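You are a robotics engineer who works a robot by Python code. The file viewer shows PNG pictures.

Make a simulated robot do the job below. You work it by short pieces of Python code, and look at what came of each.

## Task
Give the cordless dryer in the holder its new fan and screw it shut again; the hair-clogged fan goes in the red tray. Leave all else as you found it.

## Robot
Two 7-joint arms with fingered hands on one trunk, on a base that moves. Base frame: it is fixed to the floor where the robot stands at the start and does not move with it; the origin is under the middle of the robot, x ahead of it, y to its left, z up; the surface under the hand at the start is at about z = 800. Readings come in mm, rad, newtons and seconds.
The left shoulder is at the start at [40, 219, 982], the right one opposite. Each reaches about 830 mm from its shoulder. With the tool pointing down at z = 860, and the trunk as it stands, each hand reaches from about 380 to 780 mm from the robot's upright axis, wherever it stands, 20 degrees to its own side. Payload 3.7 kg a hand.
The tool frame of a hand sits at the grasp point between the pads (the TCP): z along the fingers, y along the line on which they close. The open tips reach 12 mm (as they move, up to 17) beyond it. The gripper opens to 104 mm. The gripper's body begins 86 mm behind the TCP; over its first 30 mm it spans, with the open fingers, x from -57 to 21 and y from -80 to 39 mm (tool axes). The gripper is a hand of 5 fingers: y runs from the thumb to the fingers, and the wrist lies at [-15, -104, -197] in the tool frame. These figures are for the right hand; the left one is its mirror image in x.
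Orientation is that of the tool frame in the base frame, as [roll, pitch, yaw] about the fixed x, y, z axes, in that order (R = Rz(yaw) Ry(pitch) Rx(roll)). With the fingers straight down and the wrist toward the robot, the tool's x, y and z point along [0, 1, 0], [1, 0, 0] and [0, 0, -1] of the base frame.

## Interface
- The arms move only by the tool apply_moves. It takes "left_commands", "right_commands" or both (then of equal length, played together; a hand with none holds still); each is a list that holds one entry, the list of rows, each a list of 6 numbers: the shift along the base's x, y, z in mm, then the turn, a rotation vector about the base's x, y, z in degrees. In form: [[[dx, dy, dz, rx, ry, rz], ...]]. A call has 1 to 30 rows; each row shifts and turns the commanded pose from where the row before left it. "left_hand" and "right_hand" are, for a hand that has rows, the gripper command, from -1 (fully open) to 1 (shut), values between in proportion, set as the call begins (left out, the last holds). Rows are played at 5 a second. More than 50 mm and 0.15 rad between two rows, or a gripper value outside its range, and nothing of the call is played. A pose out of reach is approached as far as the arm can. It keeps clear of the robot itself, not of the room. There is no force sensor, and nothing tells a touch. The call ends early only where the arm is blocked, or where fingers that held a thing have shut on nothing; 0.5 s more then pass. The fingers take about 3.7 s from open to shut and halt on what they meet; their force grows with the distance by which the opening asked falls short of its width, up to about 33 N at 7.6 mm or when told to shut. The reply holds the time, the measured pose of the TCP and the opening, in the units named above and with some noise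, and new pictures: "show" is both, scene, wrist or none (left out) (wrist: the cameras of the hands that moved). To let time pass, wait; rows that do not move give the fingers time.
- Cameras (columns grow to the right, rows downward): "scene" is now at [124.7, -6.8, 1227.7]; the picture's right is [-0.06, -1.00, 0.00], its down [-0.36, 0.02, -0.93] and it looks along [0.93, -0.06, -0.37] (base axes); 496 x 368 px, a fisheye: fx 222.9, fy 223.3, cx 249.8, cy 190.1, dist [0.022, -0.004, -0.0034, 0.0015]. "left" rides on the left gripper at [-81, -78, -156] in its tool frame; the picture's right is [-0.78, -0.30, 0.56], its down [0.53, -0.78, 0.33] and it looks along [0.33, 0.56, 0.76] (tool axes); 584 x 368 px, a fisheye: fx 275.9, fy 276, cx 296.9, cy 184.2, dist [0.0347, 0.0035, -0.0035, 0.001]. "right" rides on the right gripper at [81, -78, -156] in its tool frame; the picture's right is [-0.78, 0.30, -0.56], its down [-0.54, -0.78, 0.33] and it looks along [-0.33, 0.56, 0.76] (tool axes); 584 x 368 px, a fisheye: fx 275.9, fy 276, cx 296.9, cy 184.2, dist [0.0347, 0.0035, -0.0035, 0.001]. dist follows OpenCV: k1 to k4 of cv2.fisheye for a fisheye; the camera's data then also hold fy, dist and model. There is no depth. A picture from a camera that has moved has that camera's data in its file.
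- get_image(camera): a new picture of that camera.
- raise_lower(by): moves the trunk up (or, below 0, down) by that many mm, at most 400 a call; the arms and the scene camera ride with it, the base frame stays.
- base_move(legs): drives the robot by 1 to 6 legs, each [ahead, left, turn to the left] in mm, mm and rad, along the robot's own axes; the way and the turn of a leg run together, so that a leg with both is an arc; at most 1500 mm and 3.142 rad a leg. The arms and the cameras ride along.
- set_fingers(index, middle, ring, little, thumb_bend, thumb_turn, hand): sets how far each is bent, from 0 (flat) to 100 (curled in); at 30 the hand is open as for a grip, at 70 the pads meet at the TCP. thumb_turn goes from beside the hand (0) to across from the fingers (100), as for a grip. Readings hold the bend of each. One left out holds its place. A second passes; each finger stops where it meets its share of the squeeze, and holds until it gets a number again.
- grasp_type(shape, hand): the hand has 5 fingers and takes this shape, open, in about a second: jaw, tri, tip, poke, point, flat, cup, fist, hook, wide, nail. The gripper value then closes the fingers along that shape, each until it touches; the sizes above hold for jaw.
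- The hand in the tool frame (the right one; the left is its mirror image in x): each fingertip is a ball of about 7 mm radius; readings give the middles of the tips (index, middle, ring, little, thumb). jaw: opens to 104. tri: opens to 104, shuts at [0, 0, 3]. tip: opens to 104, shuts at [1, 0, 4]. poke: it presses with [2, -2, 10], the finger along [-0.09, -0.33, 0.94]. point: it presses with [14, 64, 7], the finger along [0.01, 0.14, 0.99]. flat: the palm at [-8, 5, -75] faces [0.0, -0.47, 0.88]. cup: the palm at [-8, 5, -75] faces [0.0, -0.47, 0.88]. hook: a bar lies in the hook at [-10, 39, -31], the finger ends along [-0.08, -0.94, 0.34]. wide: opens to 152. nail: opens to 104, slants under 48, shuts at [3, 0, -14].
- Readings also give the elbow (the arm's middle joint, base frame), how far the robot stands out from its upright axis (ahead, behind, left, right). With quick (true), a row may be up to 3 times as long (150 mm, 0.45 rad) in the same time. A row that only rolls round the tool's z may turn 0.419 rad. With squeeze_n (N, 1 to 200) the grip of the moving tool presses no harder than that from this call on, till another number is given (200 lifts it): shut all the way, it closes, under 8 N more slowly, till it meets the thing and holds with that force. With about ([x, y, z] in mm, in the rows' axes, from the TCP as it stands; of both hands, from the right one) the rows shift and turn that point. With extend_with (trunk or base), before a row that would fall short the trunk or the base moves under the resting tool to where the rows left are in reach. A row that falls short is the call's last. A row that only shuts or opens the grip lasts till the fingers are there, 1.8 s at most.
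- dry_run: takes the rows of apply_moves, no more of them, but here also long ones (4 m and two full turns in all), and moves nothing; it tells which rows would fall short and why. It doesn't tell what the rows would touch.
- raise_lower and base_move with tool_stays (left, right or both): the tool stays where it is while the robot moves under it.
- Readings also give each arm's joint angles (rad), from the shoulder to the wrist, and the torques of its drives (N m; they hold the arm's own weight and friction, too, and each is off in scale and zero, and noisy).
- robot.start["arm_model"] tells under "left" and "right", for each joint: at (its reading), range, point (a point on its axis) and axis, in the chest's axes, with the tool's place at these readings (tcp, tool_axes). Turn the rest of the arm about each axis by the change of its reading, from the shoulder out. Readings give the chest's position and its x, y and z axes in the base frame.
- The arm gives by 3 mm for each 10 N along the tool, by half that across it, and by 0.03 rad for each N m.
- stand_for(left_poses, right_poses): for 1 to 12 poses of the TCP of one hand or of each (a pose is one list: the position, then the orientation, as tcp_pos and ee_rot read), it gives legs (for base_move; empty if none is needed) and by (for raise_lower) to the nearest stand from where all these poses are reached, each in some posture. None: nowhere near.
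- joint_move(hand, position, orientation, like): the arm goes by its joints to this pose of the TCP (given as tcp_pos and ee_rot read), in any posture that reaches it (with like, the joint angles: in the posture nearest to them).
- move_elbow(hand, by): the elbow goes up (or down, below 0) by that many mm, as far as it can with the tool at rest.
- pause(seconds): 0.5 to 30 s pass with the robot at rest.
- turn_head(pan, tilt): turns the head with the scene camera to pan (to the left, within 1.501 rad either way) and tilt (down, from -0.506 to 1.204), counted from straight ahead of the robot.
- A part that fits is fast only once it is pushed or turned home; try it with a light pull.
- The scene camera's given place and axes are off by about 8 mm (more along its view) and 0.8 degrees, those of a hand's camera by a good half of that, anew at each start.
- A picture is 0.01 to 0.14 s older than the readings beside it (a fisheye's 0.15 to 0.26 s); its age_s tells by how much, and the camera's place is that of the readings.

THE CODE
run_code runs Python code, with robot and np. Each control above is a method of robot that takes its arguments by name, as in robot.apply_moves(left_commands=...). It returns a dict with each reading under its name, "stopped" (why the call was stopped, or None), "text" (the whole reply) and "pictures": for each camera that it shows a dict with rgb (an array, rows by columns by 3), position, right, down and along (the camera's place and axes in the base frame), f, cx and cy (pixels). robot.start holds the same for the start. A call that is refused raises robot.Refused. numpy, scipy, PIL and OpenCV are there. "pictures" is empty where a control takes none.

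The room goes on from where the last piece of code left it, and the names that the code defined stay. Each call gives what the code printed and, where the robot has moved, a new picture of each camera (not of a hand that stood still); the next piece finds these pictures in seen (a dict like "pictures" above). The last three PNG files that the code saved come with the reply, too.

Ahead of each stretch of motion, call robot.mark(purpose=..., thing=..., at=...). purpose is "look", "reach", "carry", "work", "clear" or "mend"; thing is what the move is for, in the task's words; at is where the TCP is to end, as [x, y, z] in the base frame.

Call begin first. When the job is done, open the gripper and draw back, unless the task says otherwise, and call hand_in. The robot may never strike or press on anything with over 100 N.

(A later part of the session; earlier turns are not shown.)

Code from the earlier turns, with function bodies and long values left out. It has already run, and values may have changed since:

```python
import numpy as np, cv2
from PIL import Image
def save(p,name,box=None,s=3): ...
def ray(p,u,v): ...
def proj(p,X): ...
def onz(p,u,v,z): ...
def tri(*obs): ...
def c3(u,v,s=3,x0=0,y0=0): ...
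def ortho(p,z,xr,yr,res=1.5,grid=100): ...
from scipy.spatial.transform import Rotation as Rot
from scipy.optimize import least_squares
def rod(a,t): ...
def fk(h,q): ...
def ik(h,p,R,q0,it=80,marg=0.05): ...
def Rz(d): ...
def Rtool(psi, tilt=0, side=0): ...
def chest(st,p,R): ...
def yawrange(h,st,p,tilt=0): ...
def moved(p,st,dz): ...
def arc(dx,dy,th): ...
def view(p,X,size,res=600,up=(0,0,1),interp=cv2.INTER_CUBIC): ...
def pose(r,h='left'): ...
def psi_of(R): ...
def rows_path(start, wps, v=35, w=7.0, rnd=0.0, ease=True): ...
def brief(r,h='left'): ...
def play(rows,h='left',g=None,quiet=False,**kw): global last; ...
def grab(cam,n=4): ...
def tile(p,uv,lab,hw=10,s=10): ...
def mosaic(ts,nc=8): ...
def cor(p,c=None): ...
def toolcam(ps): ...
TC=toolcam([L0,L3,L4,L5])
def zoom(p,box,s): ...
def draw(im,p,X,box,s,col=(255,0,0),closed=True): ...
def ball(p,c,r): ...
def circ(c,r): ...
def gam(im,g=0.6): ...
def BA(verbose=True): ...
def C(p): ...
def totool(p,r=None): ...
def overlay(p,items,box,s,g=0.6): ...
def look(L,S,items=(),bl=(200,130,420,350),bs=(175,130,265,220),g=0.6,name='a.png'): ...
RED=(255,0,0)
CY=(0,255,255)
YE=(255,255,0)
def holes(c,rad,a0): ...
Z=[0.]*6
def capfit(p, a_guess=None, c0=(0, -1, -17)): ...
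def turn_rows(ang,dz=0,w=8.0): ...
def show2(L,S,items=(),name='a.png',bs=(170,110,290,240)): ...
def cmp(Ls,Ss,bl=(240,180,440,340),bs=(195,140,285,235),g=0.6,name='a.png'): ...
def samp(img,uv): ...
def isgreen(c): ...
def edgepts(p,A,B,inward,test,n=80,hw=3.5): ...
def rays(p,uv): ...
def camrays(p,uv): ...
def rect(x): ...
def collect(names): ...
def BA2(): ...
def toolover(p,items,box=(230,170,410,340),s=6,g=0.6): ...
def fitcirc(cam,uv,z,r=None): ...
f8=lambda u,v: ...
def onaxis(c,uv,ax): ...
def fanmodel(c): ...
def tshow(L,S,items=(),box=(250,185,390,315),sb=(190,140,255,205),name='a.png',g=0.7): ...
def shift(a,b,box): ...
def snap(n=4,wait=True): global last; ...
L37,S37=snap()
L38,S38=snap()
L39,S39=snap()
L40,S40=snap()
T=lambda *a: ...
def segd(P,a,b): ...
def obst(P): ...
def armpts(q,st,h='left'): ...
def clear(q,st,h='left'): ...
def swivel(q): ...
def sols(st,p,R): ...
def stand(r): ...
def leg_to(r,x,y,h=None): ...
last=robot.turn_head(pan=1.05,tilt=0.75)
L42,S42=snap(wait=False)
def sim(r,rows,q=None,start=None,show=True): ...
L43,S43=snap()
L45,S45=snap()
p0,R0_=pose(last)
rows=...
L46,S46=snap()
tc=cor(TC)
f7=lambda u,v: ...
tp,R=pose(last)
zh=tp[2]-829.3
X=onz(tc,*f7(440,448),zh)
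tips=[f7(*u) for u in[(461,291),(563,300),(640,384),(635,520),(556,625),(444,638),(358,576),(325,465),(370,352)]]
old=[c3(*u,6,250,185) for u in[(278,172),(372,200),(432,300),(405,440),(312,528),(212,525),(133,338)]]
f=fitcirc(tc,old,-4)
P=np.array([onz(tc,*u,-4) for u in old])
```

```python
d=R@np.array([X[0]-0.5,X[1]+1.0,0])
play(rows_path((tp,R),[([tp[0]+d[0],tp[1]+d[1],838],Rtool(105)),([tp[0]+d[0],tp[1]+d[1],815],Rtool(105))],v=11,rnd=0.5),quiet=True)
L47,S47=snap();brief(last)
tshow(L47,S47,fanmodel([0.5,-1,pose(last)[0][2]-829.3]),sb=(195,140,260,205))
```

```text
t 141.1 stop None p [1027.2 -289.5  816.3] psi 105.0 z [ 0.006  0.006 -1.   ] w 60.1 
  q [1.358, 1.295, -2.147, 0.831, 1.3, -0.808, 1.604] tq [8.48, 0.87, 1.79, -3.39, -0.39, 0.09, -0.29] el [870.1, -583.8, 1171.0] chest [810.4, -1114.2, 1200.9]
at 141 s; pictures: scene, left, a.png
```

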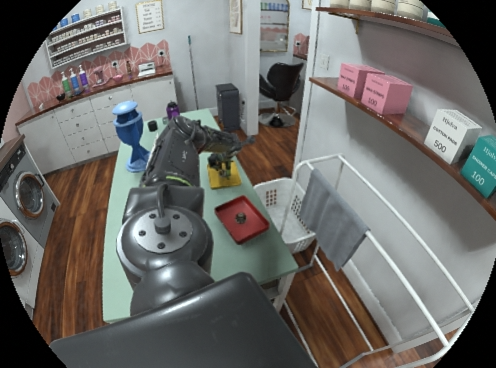

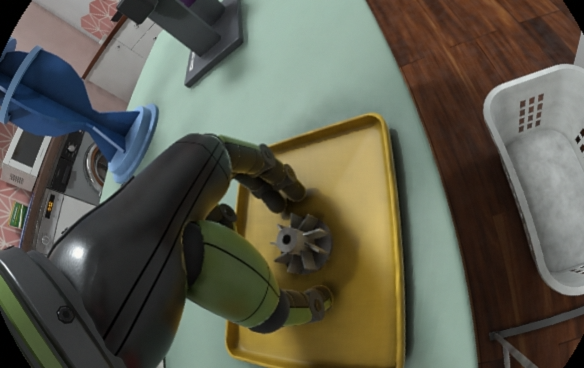

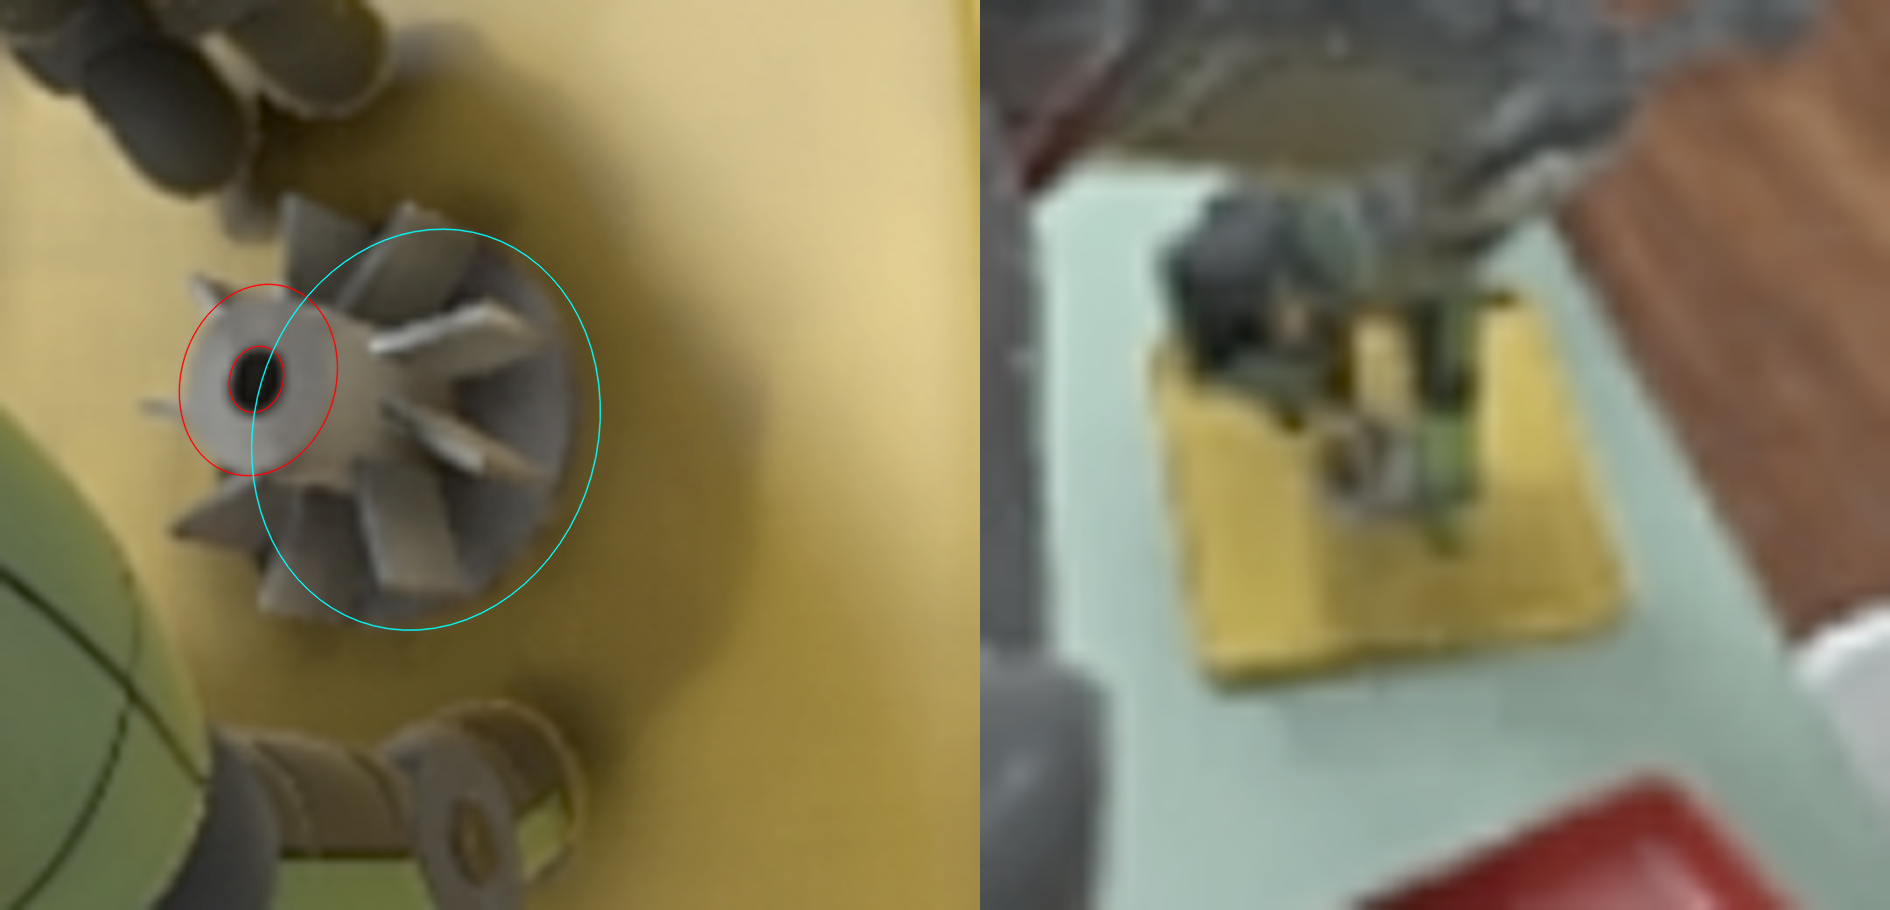

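```python
play([[0,0,-1,0,0,0]]+[Z]*8,g=1,squeeze_n=20);print(last['left_fingertips'])
L48,S48=snap(wait=False)
robot.mark(purpose="carry",thing="new fan to the dryer's shaft",at=[874,160,1016])
play([[0,0,d,0,0,0] for d in(4,8,12,14,10)])
L49,S49=snap(wait=False);print(last['left_fingertips'])
Image.fromarray(np.hstack([toolover(p,fanmodel([0.3,-2,-15])[:2],(255,190,345,300),7) for p in(L40,L48,L49)])).save('a.png')
```

```text
t 143.3 stop None p [1026.8 -289.2  816.6] psi 105.0 z [ 0.006  0.008 -1.   ] w 28.9 
  q [1.356, 1.295, -2.147, 0.827, 1.299, -0.808, 1.606] tq [8.16, 0.29, 2.25, -2.04, -0.1, 0.16, -0.33] el [870.4, -580.1, 1169.0] chest [809.5, -1114.4, 1200.8]
   ["left joints allow a turn about the tool's z of: [0.524, -0.349]"]
[[-8.4, 15.8, 5.5], [8.1, 17.0, 4.0], [24.6, -7.0, -56.9], [35.9, -7.8, -63.0], [0.1, -31.2, 3.4]]
t 144.8 stop None p [1027.8 -291.3  860.7] psi 104.9 z [ 0.002  0.002 -1.   ] w 25.1 
  q [1.508, 1.393, -2.087, 0.948, 1.182, -0.953, 1.559] tq [7.76, -1.87, 4.02, -3.02, -0.49, 0.23, -0.33] el [843.6, -581.1, 1188.4] chest [810.8, -1114.6, 1201.4]
   ["left joints allow a turn about the tool's z of: [0.698, -0.524]"]
[[-8.0, 15.3, 5.3], [9.7, 16.4, 3.0], [24.9, -3.5, -66.3], [37.1, -4.4, -71.3], [0.2, -30.4, 2.5]]
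at 145 s; pictures: scene, left, a.png
```

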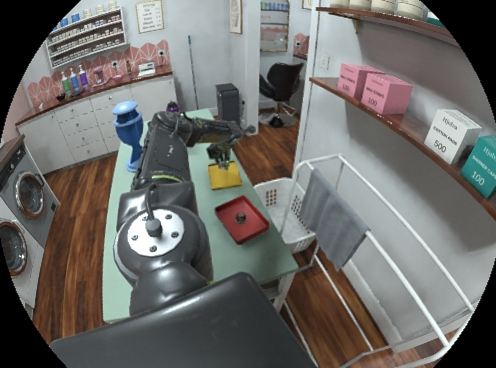

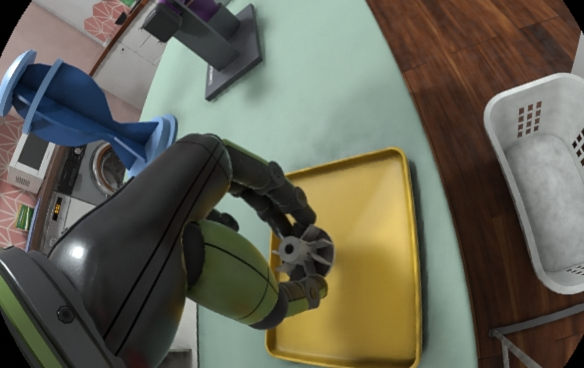

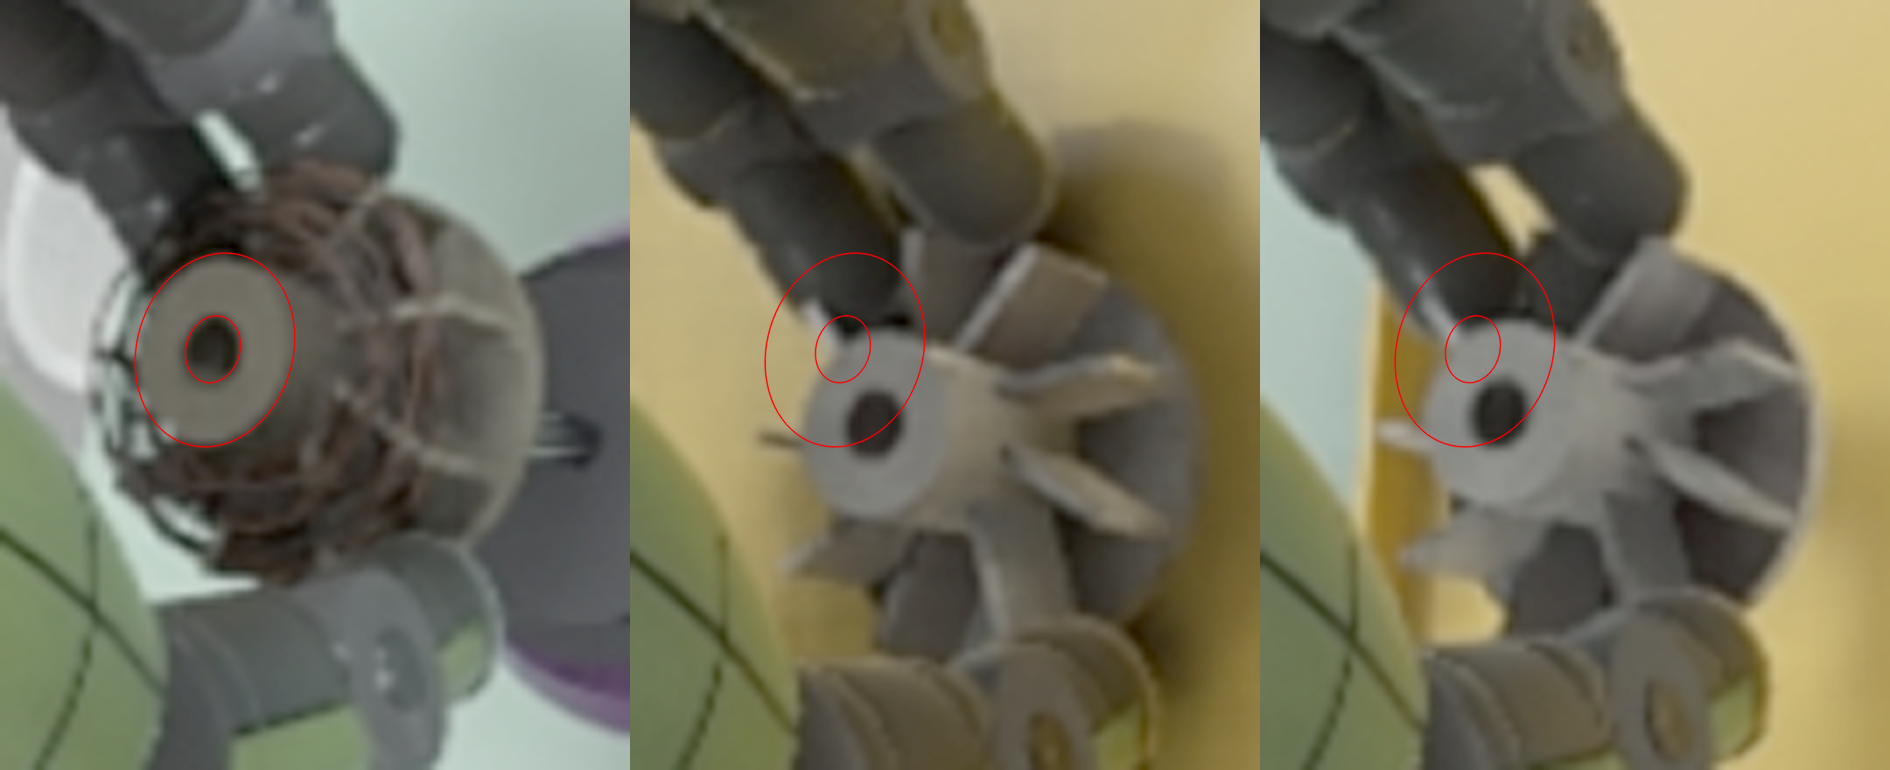

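```python
L50,S50=snap(8);brief(last);print(last['left_fingertips'])
def gridzoom(p,box,s,g=0.6):
    im=gam(zoom(p,box,s),g);return im
B50=(268,215,343,285);B47=(263,208,338,278)
Image.fromarray(np.hstack([gridzoom(L47,B47,12),gridzoom(L50,B50,12)])).save('a.png')
```

```text
t 145.3 stop None p [1028.  -291.3  860.5] psi 104.9 z [ 0.002  0.002 -1.   ] w 25.1 
  q [1.506, 1.393, -2.087, 0.948, 1.183, -0.951, 1.559] tq [7.97, -1.09, 3.39, -2.61, -0.56, 0.21, -0.27] el [843.6, -581.1, 1188.4] chest [810.9, -1114.5, 1201.4]
[[-8.0, 15.3, 5.3], [9.7, 16.4, 3.0], [24.9, -3.5, -66.3], [37.1, -4.4, -71.3], [0.2, -30.4, 2.5]]
at 145 s; pictures: scene, a.png
```

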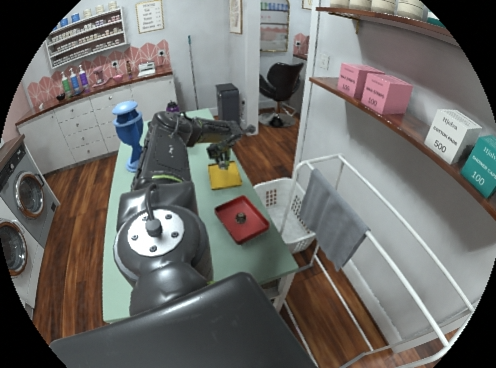

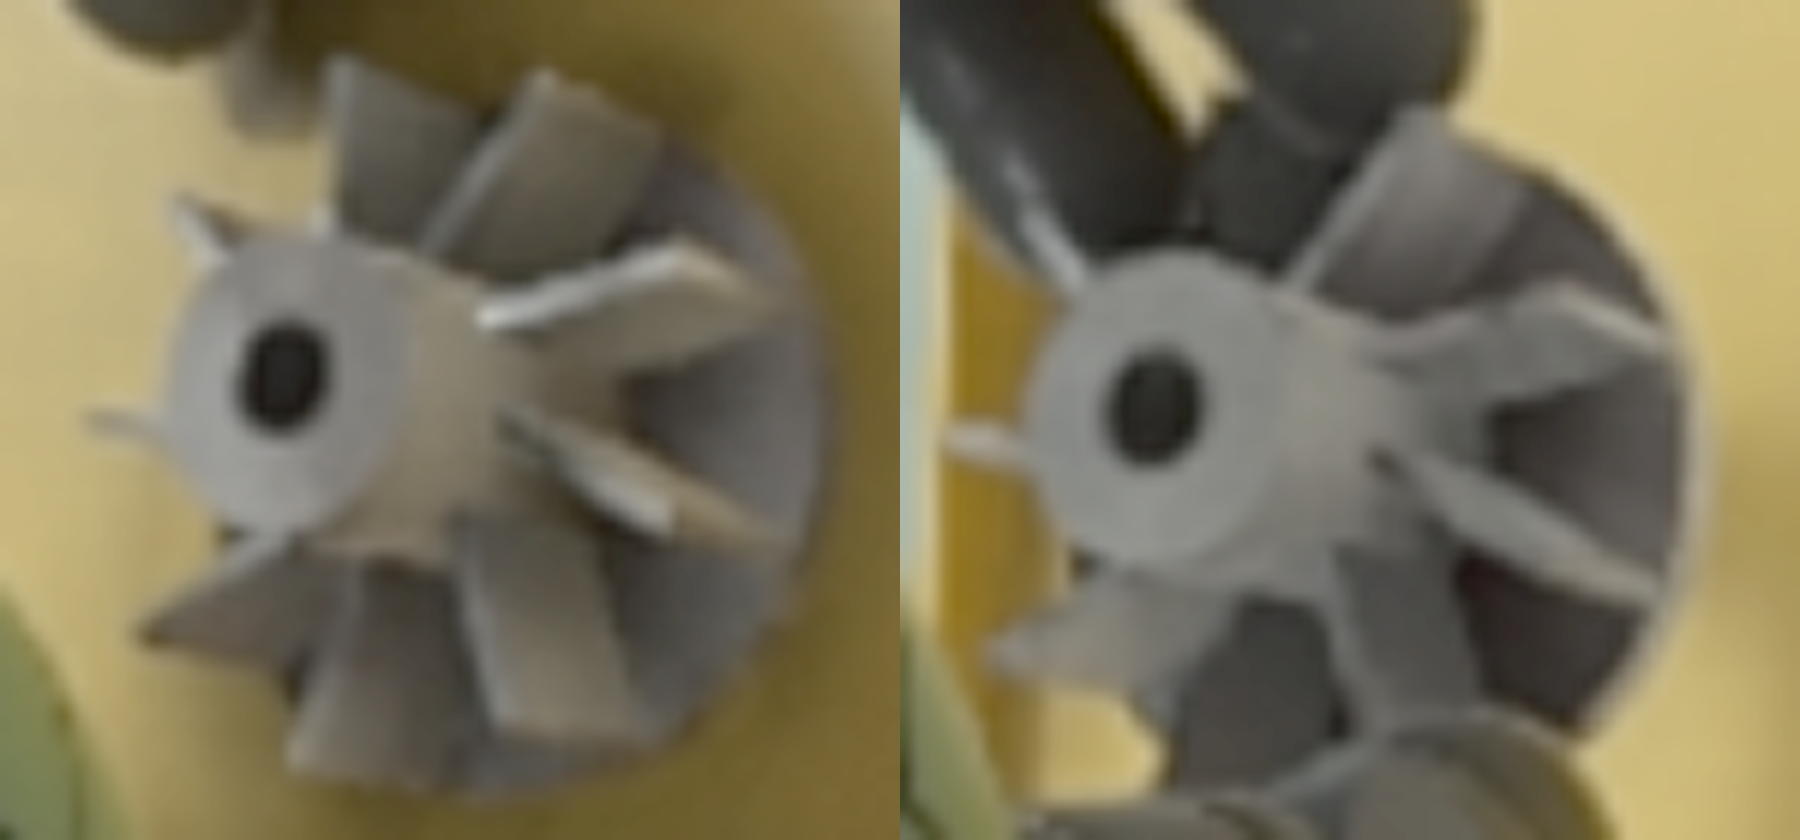

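```python
def P12(B):return lambda u,v:np.array(c3(u,v,12,B[0],B[1]))
a=P12(B47);b=P12(B50)
F47=dict(h=a(283,378),t={i:a(*u) for i,u in enumerate([(343,57),(543,72),(684,248),(668,527),(502,733),(296,770),(138,636),(85,418),(177,198)])},b={1:a(662,128),2:a(775,303),3:a(778,540),4:a(648,740)},rt=[a(*u) for u in[(740,190),(800,290),(815,420),(795,550)]],rb=[a(*u) for u in[(836,400),(812,560),(740,700),(620,775)]])
F50=dict(h=b(255,408),t={0:b(315,97),1:b(520,108),2:b(662,290),3:b(640,575),6:b(88,662),7:b(45,438),8:b(135,212)},b={1:b(640,172),2:b(765,350),3:b(752,592)},rt=[b(*u) for u in[(700,225),(765,330),(785,460),(765,590),(690,720)]],rb=[b(*u) for u in[(815,450),(790,590),(740,690)]])
THf=np.linspace(0,2*np.pi,1440)
def fanres(F,x,m):
    # x: hub-top centre, tilt about x,y (deg), blade angle ; m: r_tip, z_tip, z_disc, twist, r_disc, z_bottom
    Rr=Rot.from_rotvec(np.radians([x[3],x[4],0])).as_matrix();W=lambda P:x[:3]+np.atleast_2d(P)@Rr.T;o=[2*(proj(tc,W([0,0,0]))[0]-F['h'])]
    for i,u in F['t'].items():
        an=np.radians(x[5]-40*i);o.append(proj(tc,W([m[0]*np.sin(an),m[0]*np.cos(an),m[1]]))[0]-u)
    for i,u in F['b'].items():
        an=np.radians(x[5]-40*i+m[3]);o.append(0.6*(proj(tc,W([m[0]*np.sin(an),m[0]*np.cos(an),m[2]]))[0]-u))
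    for key,z in(('rt',m[2]),('rb',m[5])):
        U=proj(tc,W(np.stack([m[4]*np.cos(THf),m[4]*np.sin(THf),z+0*THf],1)));cc=proj(tc,W([0,0,z]))[0]
        for u in F[key]:
            k=np.argmin(np.linalg.norm(U-u,axis=1));t=U[(k+1)%1439]-U[k-1];n=np.array([-t[1],t[0]]);n/=np.linalg.norm(n);o.append([(u-U[k])@n])
    return np.concatenate(o)
tp47,R47=pose(L47['r']);dn=R47.T@[0,0,-1];t47=np.degrees([-dn[1],dn[0]])
s=least_squares(lambda y:fanres(F47,np.r_[y[0],y[1],-13.0,t47,y[2]],y[3:]),[0.5,-1,26,20,9,23,0,20.3,26]);FM=s.x[3:];print(s.x,np.std(s.fun),t47)
def fanfit(F,x0):
    s=least_squares(lambda x:fanres(F,x,FM),x0);sd=np.sqrt(np.diag(np.linalg.inv(s.jac.T@s.jac)))*np.std(s.fun)
    Rr=Rot.from_rotvec(np.radians([s.x[3],s.x[4],0])).as_matrix();print(s.x,sd,np.std(s.fun),'bottom',s.x[:3]+Rr@[0,0,FM[5]]);return s.x
x50=fanfit(F50,[0,-7,-13,0,0,26])
```

```text
[  0.524  -1.188 -14.246  19.982   8.234  20.634   1.592  20.508  23.263] 0.40070975258687475 [0.263 0.401]
[  1.17   -7.507 -12.45    2.144   2.171 -14.691] [0.285 0.229 0.538 0.569 0.513 0.332] 0.4082178102387628 bottom [ 2.051 -8.377 10.78 ]
at 145 s; pictures: none, as the robot has not moved
```

```python
p0,R0_=pose(last)
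rows=rows_path((p0,R0_),[([1060,-380,1030],Rtool(85)),([1210,-600,1200],Rtool(35))],rnd=1.5)
q,e=sim(last,rows);t=robot.dry_run(left_commands=[rows])['text'];print(t)
if t.startswith('every'):
    play(rows);print(clear(np.array(last['left_joint angles']),stand(last)))
    last=robot.turn_head(pan=0.45,tilt=0.7)
    lg=leg_to(last,150,-1095,-0.35);print(lg)
    last=robot.base_move(legs=[lg]);brief(last);print(stand(last))
```

```text
[(872, 28, 'c61', ''), (895, 21, 'c62', ''), (924, 14, 'c63', ''), (953, 7, 'c65', ''), (982, 2, 'c66', ''), (1009, -3, 'c67', ''), (1033, -6, 'c67', ''), (1054, -9, 'c68', ''), (1072, -11, 'c69', ''), (1090, -12, 'c71', ''), (1107, -13, 'c75', ''), (1125, -14, 'c81', ''), (1143, -15, 'c90', ''), (1161, -15, 'c101', ''), (1179, -15, 'c108', ''), (1193, -15, 'c113', ''), (1200, -15, 'c116', '')] [ 2.09  1.28 -1.56  1.7   1.29 -1.63  0.8 ]
every row is in reach
left fingertips at the last pose, as now bent (base frame): [[1227.0, -598.0, 1197.0], [1217.0, -582.0, 1199.0], [1192.0, -581.0, 1268.0], [1184.0, -572.0, 1273.0], [1185.0, -617.0, 1199.0]]
t 149.1 stop None p [1210.  -597.9 1203. ] psi 35.0 z [ 0.    -0.001 -1.   ] w 24.4 
  q [2.093, 1.283, -1.541, 1.693, 1.295, -1.644, 0.787] tq [10.85, -8.16, 5.57, -1.12, -0.44, 0.6, -0.24] el [865.4, -584.6, 1258.3] chest [810.0, -1115.5, 1201.0]
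   ["left joints allow a turn about the tool's z of: [1.92, -1.745]"]
{'card': 116, 'wig': 459, 'rack': 276, 'dryer': 539}
[-665.3422258146028, -47.41205829560802, -0.4959133244449963]
t 154.8 stop None p [ 750.1 -831.  1203.8] psi 6.7 z [ 0.002 -0.003 -1.   ] w 23.6 
  q [2.091, 1.283, -1.541, 1.691, 1.293, -1.641, 0.789] tq [9.91, -9.09, 5.72, -1.74, -0.55, 0.81, -0.31] el [451.1, -657.3, 1256.2] chest [152.2, -1095.1, 1202.0]
(152.2, -1095.1, -0.34895042482032995, 1202.0)
at 155 s; pictures: scene, right, left
```

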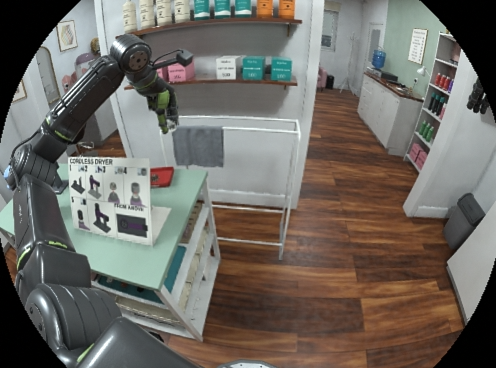

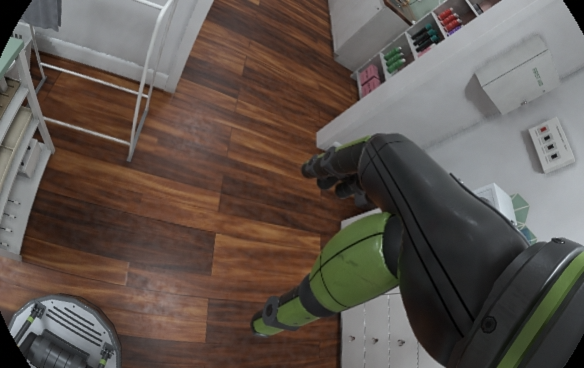

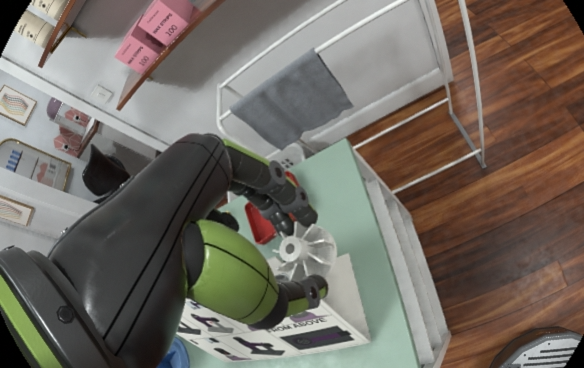

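```python
lg=leg_to(last,197,0);print(lg)
last=robot.base_move(legs=[lg]);brief(last);print(stand(last))
L51,S51=snap(6);print(last['left_fingertips'])
def fandraw(x):
    Rr=Rot.from_rotvec(np.radians([x[3],x[4],0])).as_matrix();W=lambda P:x[:3]+np.atleast_2d(P)@Rr.T;m=FM
    it=[(W(circ([0,0,0],3)),RED),(W(circ([0,0,m[2]],m[4])),CY),(W(circ([0,0,m[5]],m[4])),YE)]
    for i in range(9):
        an=np.radians(x[5]-40*i);u=np.array([np.sin(an),np.cos(an),0]);it.append((W(np.array([u*15+[0,0,m[1]],u*m[0]+[0,0,m[1]]])),RED))
    return it
Image.fromarray(np.hstack([toolover(L50,fandraw(x50),B50,12),toolover(L51,fandraw(x50),B50,12,1.0)])).save('a.png')
show2(L51,S51,[(circ([875,160,1002],20.5),RED),(circ([731,331,853],29),RED),(circ([821.5,390.4,838],26),RED)],name='b.png',bs=(140,135,260,265))
```

```text
[-332.32747917720434, 1044.4182574925262, 0.0]
t 160.7 stop None p [ 791.8  269.8 1202.2] psi 7.1 z [-0.001 -0.005 -1.   ] w 23.8 
  q [2.093, 1.279, -1.541, 1.693, 1.293, -1.644, 0.791] tq [10.27, -8.83, 5.63, -1.56, -0.53, 0.69, -0.37] el [495.4, 441.0, 1257.1] chest [197.6, 4.0, 1202.0]
(197.6, 4.0, -0.3428759537136808, 1202.0)
[[-9.7, 15.6, 5.8], [8.0, 16.3, 3.8], [24.9, -3.5, -66.3], [37.1, -4.4, -71.3], [-1.2, -30.2, 3.0]]
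at 161 s; pictures: scene, right, left, a.png, b.png
```

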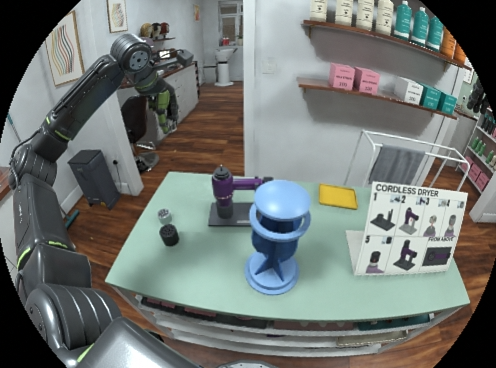

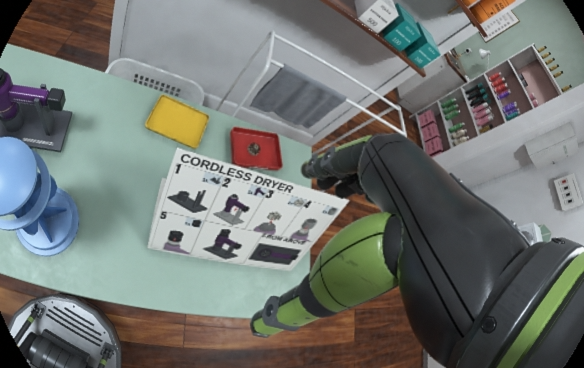

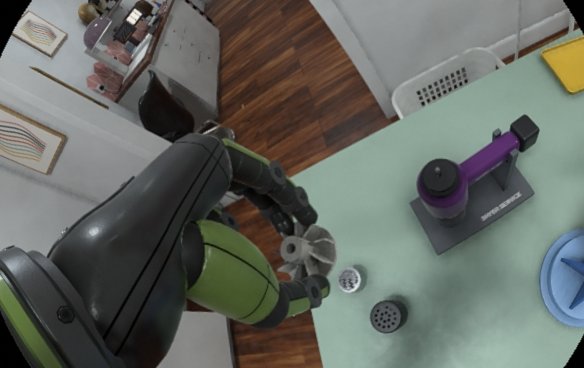

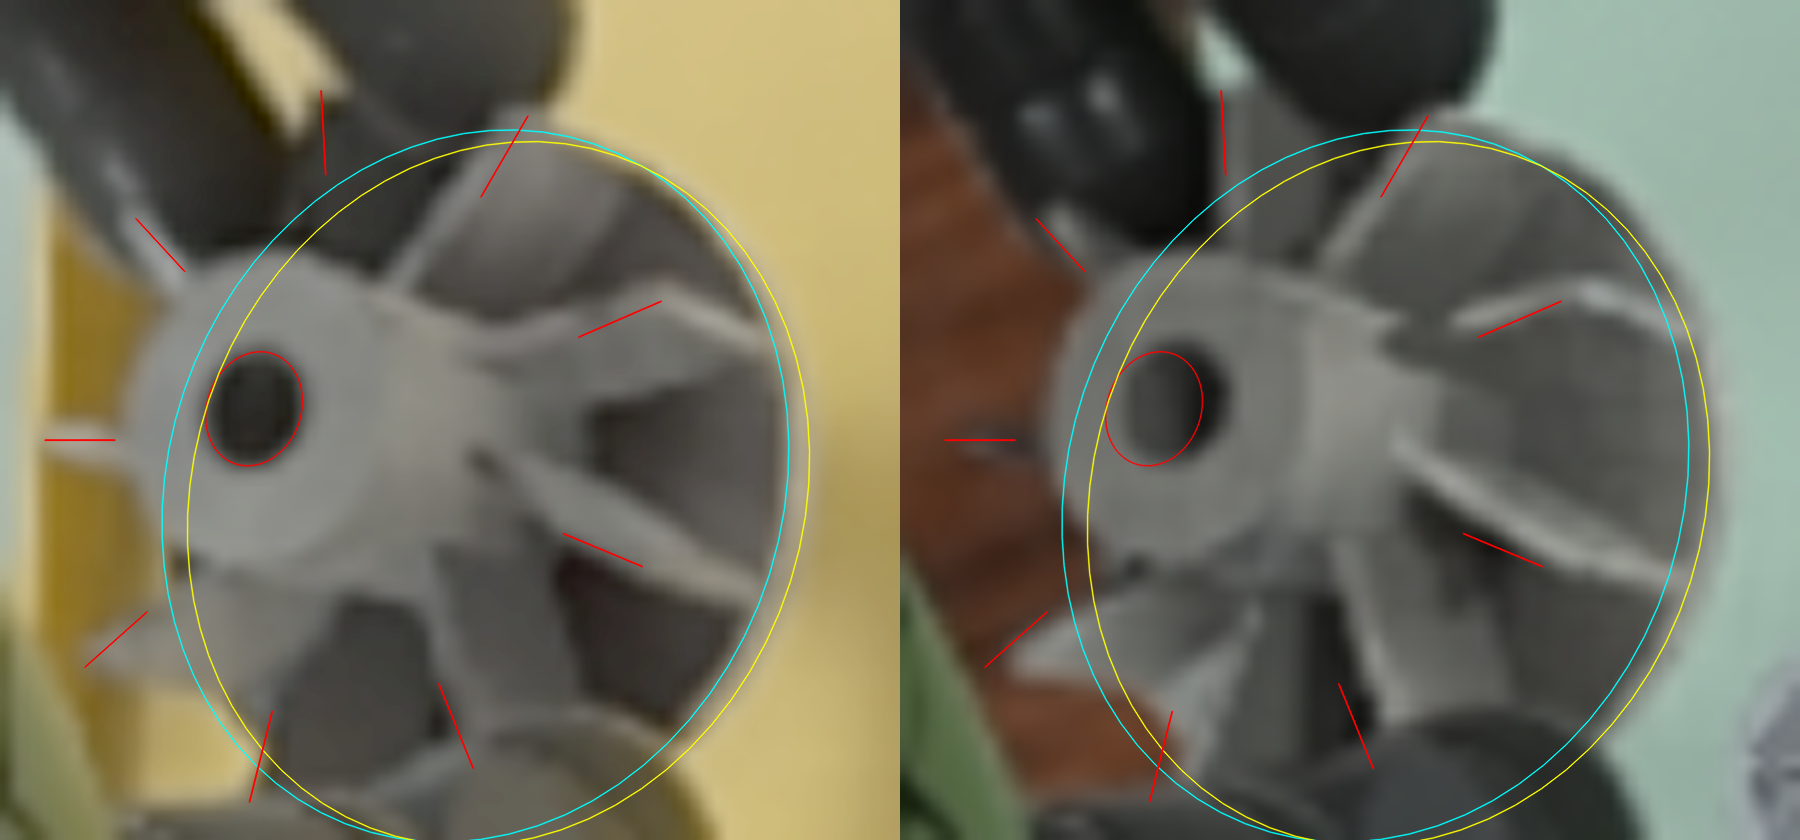

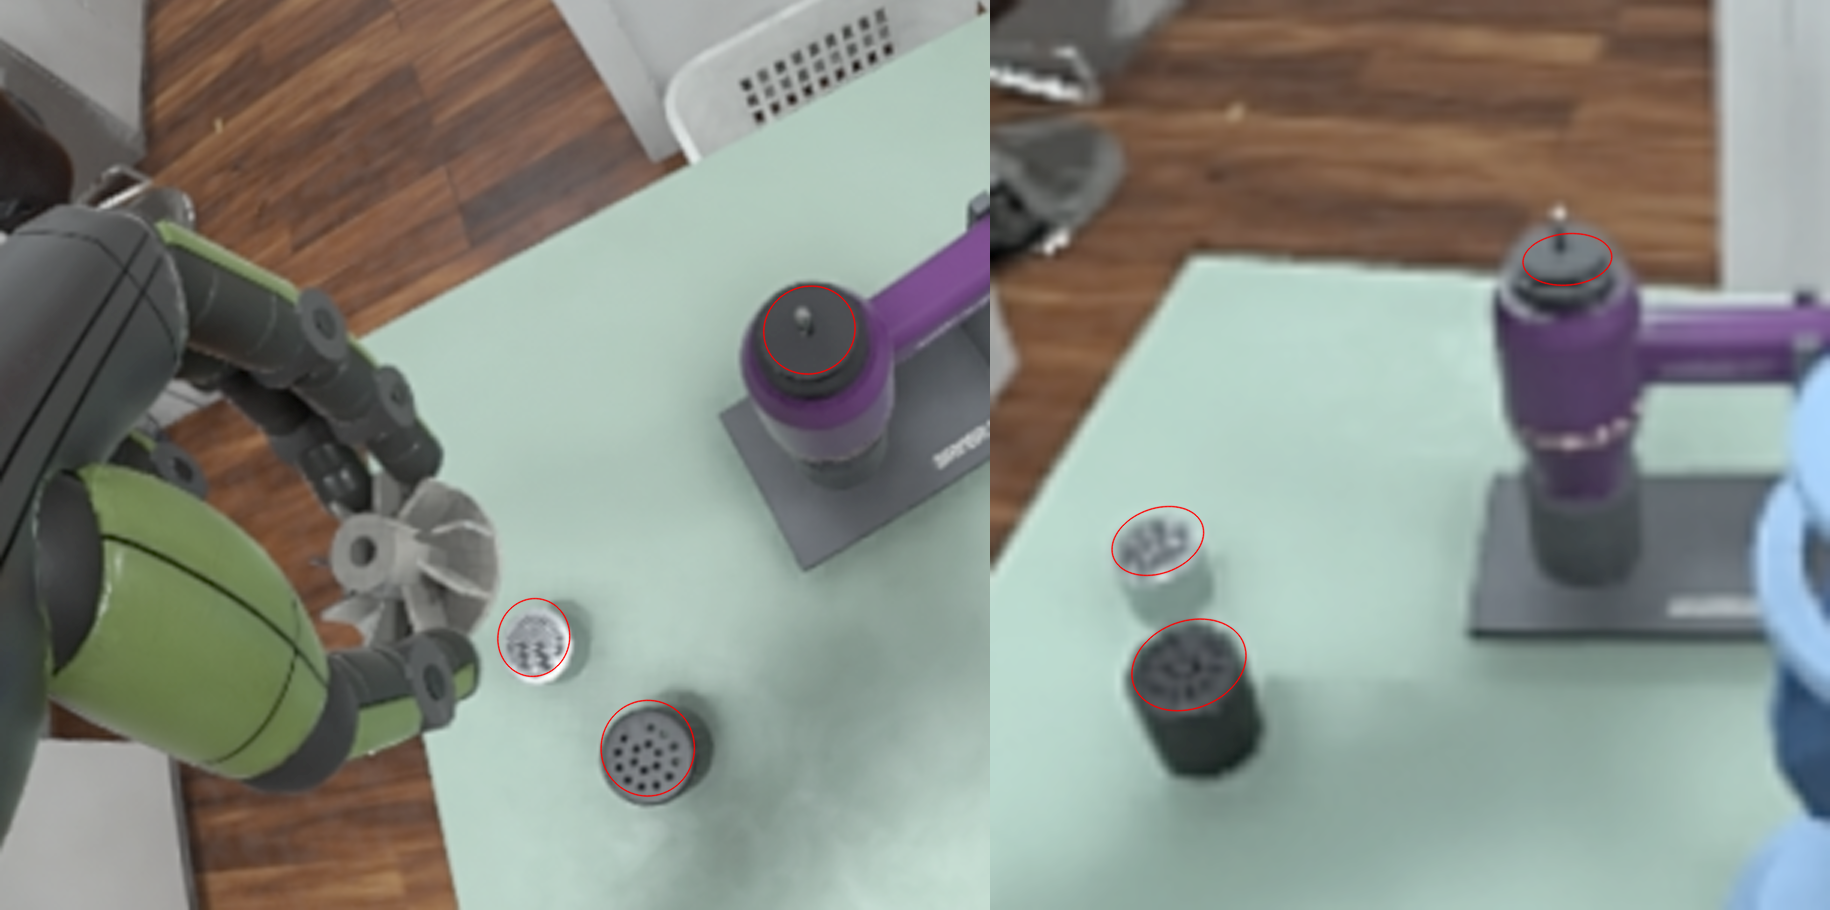

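```python
F51=dict(h=b(276,402),t={0:b(335,88),1:b(545,108),2:b(682,288),3:b(650,565),6:b(108,662),7:b(62,440),8:b(152,208)},b={2:b(785,335),3:b(772,580)},rt=[],rb=[b(*u) for u in[(828,450),(805,590),(760,680),(760,270)]])
x51=fanfit(F51,x50)
def fanpose(x,bottom,psi):
    Rr=Rot.from_rotvec(np.radians([x[3],x[4],0])).as_matrix();R=Rtool(psi)@Rr.T
    return np.array(bottom,float)-R@(x[:3]+Rr@[0,0,FM[5]]),R
xm=x51.copy();xm[3:5]=(x50[3:5]+x51[3:5])/2
p1,R1=fanpose(xm,(874,160,1056),-55);print(p1)
p0,R0_=pose(last)
rows=rows_path((p0,R0_),[(p1+[0,0,35],R1),(p1,R1)],v=30,rnd=0.8)
sim(last,rows);t=robot.dry_run(left_commands=[rows])['text'];print(t)
if t.startswith('every'):
    play(rows,quiet=True);L52,S52=snap(6);brief(last)
    cmp([L40,L52],[S40,S52],g=0.55)
```

```text
[  0.598  -7.244 -11.242   2.277   2.49  -14.424] [0.32  0.26  0.604 0.612 0.528 0.338] 0.4082141826337604 bottom [ 1.608 -8.168 11.981]
[ 877.542  153.114 1068.343]
[(1198, -15, 'd207', ''), (1190, -15, 'd195', ''), (1179, -13, 'd180', ''), (1168, -12, 'd166', ''), (1157, -11, 'd154', ''), (1146, -10, 'd142', ''), (1136, -9, 'd131', ''), (1125, -8, 'd120', ''), (1114, -8, 'd109', ''), (1099, -7, 'd94', ''), (1080, -6, 'd75', ''), (1068, -5, 'd63', '')] [ 1.66  1.01 -1.51  1.16  1.92 -1.13 -0.52]
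every row is in reach
left fingertips at the last pose, as now bent (base frame): [[877.0, 134.0, 1065.0], [893.0, 144.0, 1065.0], [896.0, 174.0, 1133.0], [905.0, 182.0, 1138.0], [859.0, 176.0, 1064.0]]
t 164.5 stop None p [ 877.6  152.  1069.3] psi -55.0 z [-0.012 -0.056 -0.998] w 23.8 
  q [1.644, 1.019, -1.478, 1.171, 1.899, -1.134, -0.504] tq [15.87, -2.75, 5.88, 0.03, 0.33, 0.76, -0.3] el [566.6, 379.1, 1215.7] chest [196.9, -0.2, 1201.1]
at 165 s; pictures: scene, left, a.png
```

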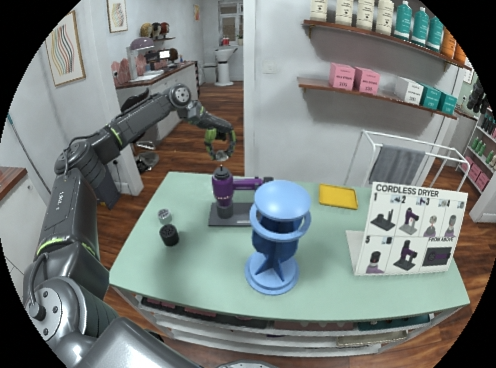

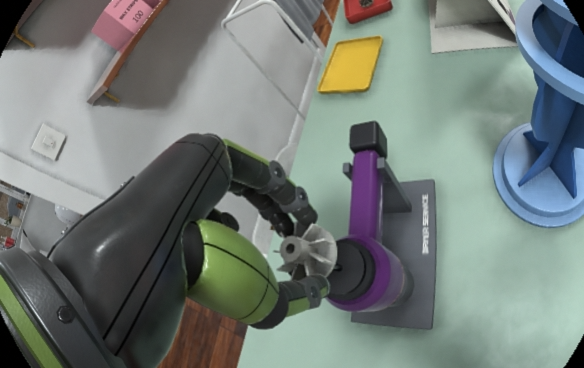

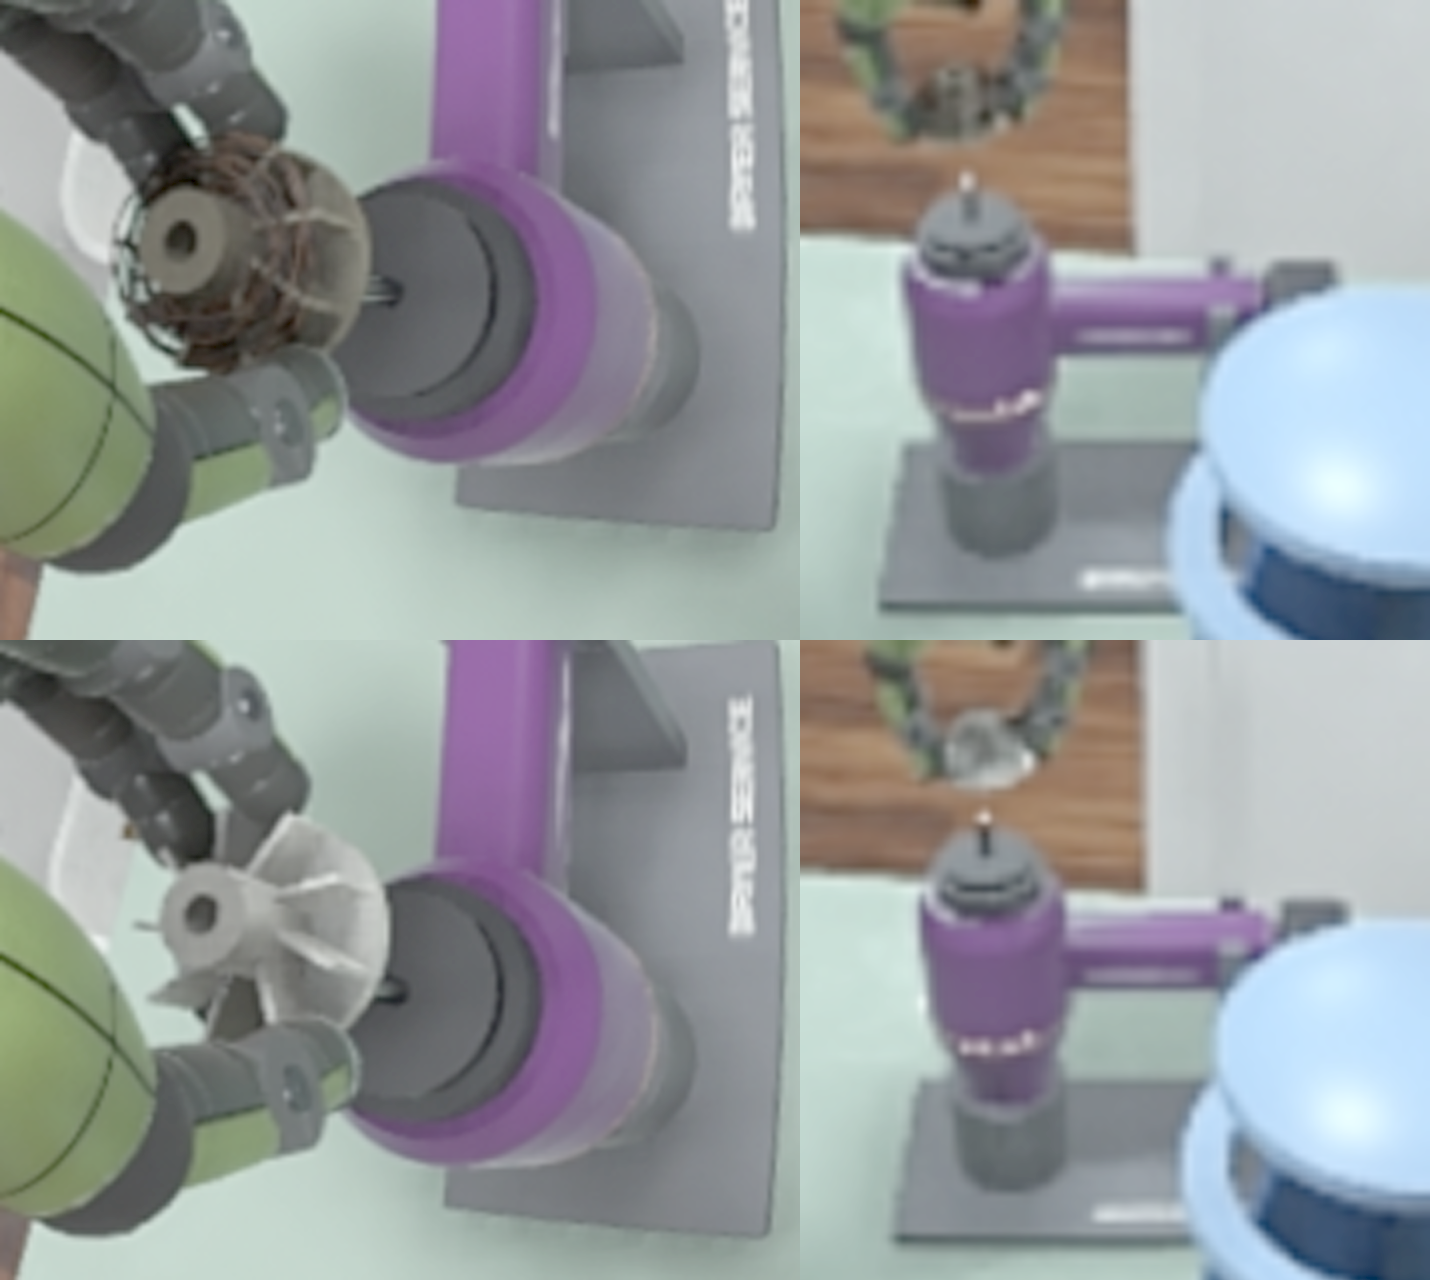

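```python
def wcam(p):
    tp,R=pose(p['r']);q=dict(cor(TC));q['position']=tp+R@q['position']
    for k in('right','down','along'):q[k]=R@q[k]
    q['rgb']=p['rgb'];return q
purp=lambda c:(c[...,0]+c[...,2])/2-c[...,1]
def circ_edge(cam,c0,r0,z,feat,test,hw=2.5,fixr=None,it=3,angs=None):
    c=np.array(c0,float);r=r0;s=np.arange(-hw,hw+.01,0.1)
    for k in range(it):
        P=[]
        for a in np.radians(np.arange(0,360,3) if angs is None else angs):
            d=np.array([np.cos(a),np.sin(a)]);X=np.c_[c+np.outer(r+s,d),np.full(len(s),z)];pr=samp(cam['rgb'],proj(cam,X))
            if not test(pr[:5].mean(0),pr[-5:].mean(0)):continue
            f=feat(pr);g=np.gradient(np.convolve(np.pad(f,3,'edge'),np.ones(7)/7,'valid'));j=np.argmax(g)
            if j<6 or j>len(s)-7:continue
            w=np.clip(g-0.5*g[j],0,None)*(np.abs(np.arange(len(s))-j)<14);P.append(c+(r+(w@s)/w.sum())*d)
        P=np.array(P)
        so=least_squares(lambda x:np.linalg.norm(P-x[:2],axis=1)-(fixr or x[2]),[*c,r],loss='cauchy',f_scale=0.2);c=so.x[:2];r=fixr or so.x[2]
    return np.r_[c,r].round(2),len(P),round(float(np.median(np.abs(so.fun))),2)
def neck(p,fixr=None,z=988,c0=(875,160)):
    return circ_edge(wcam(p),c0,27.2,z,purp,lambda i,o:purp(i)<10 and i.mean()<70 and purp(o)>14,hw=3.5,fixr=fixr)
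for n in('L36','L37','L38','L39','L40','L29','L52','L51'):
    p=globals()[n];print(n,pose(p['r'])[0],neck(p),neck(p,27.2)[0])
B40=(262,206,337,276)
Image.fromarray(np.vstack([np.hstack([gridzoom(L37,B40,12,0.5),gridzoom(L38,B40,12,0.5)]),np.hstack([gridzoom(L39,B40,12,0.5),gridzoom(L52,B50,12,1.0)])])).save('a.png')
```

```text
L36 [ 874.   156.7 1015.6] (array([874.09, 161.57,  26.72]), 51, 0.07) [874.63 161.66  27.2 ]
L37 [ 873.   159.6 1015.5] (array([873.15, 161.85,  26.45]), 57, 0.07) [874.02 161.96  27.2 ]
L38 [ 873.4  160.  1023.9] (array([873.4 , 161.64,  26.32]), 58, 0.06) [874.39 161.72  27.2 ]
L39 [ 873.3  159.1 1037.3] (array([873.72, 160.08,  26.49]), 63, 0.06) [874.54 159.95  27.2 ]
L40 [ 874.7  160.3 1067.8] (array([875.19, 160.97,  26.65]), 69, 0.08) [875.85 160.89  27.2 ]
L29 [ 873.7  159.7 1077.9] (array([874.65, 159.76,  26.91]), 68, 0.11) [875.01 159.78  27.2 ]
L52 [ 877.6  152.  1069.3] (array([874.23, 161.32,  26.73]), 71, 0.12) [874.74 161.13  27.2 ]
L51 [ 792.2  269.6 1202.7] (array([874.35, 159.89,  26.83]), 74, 0.26) [874.78 159.84  27.2 ]
at 165 s; pictures: a.png
```

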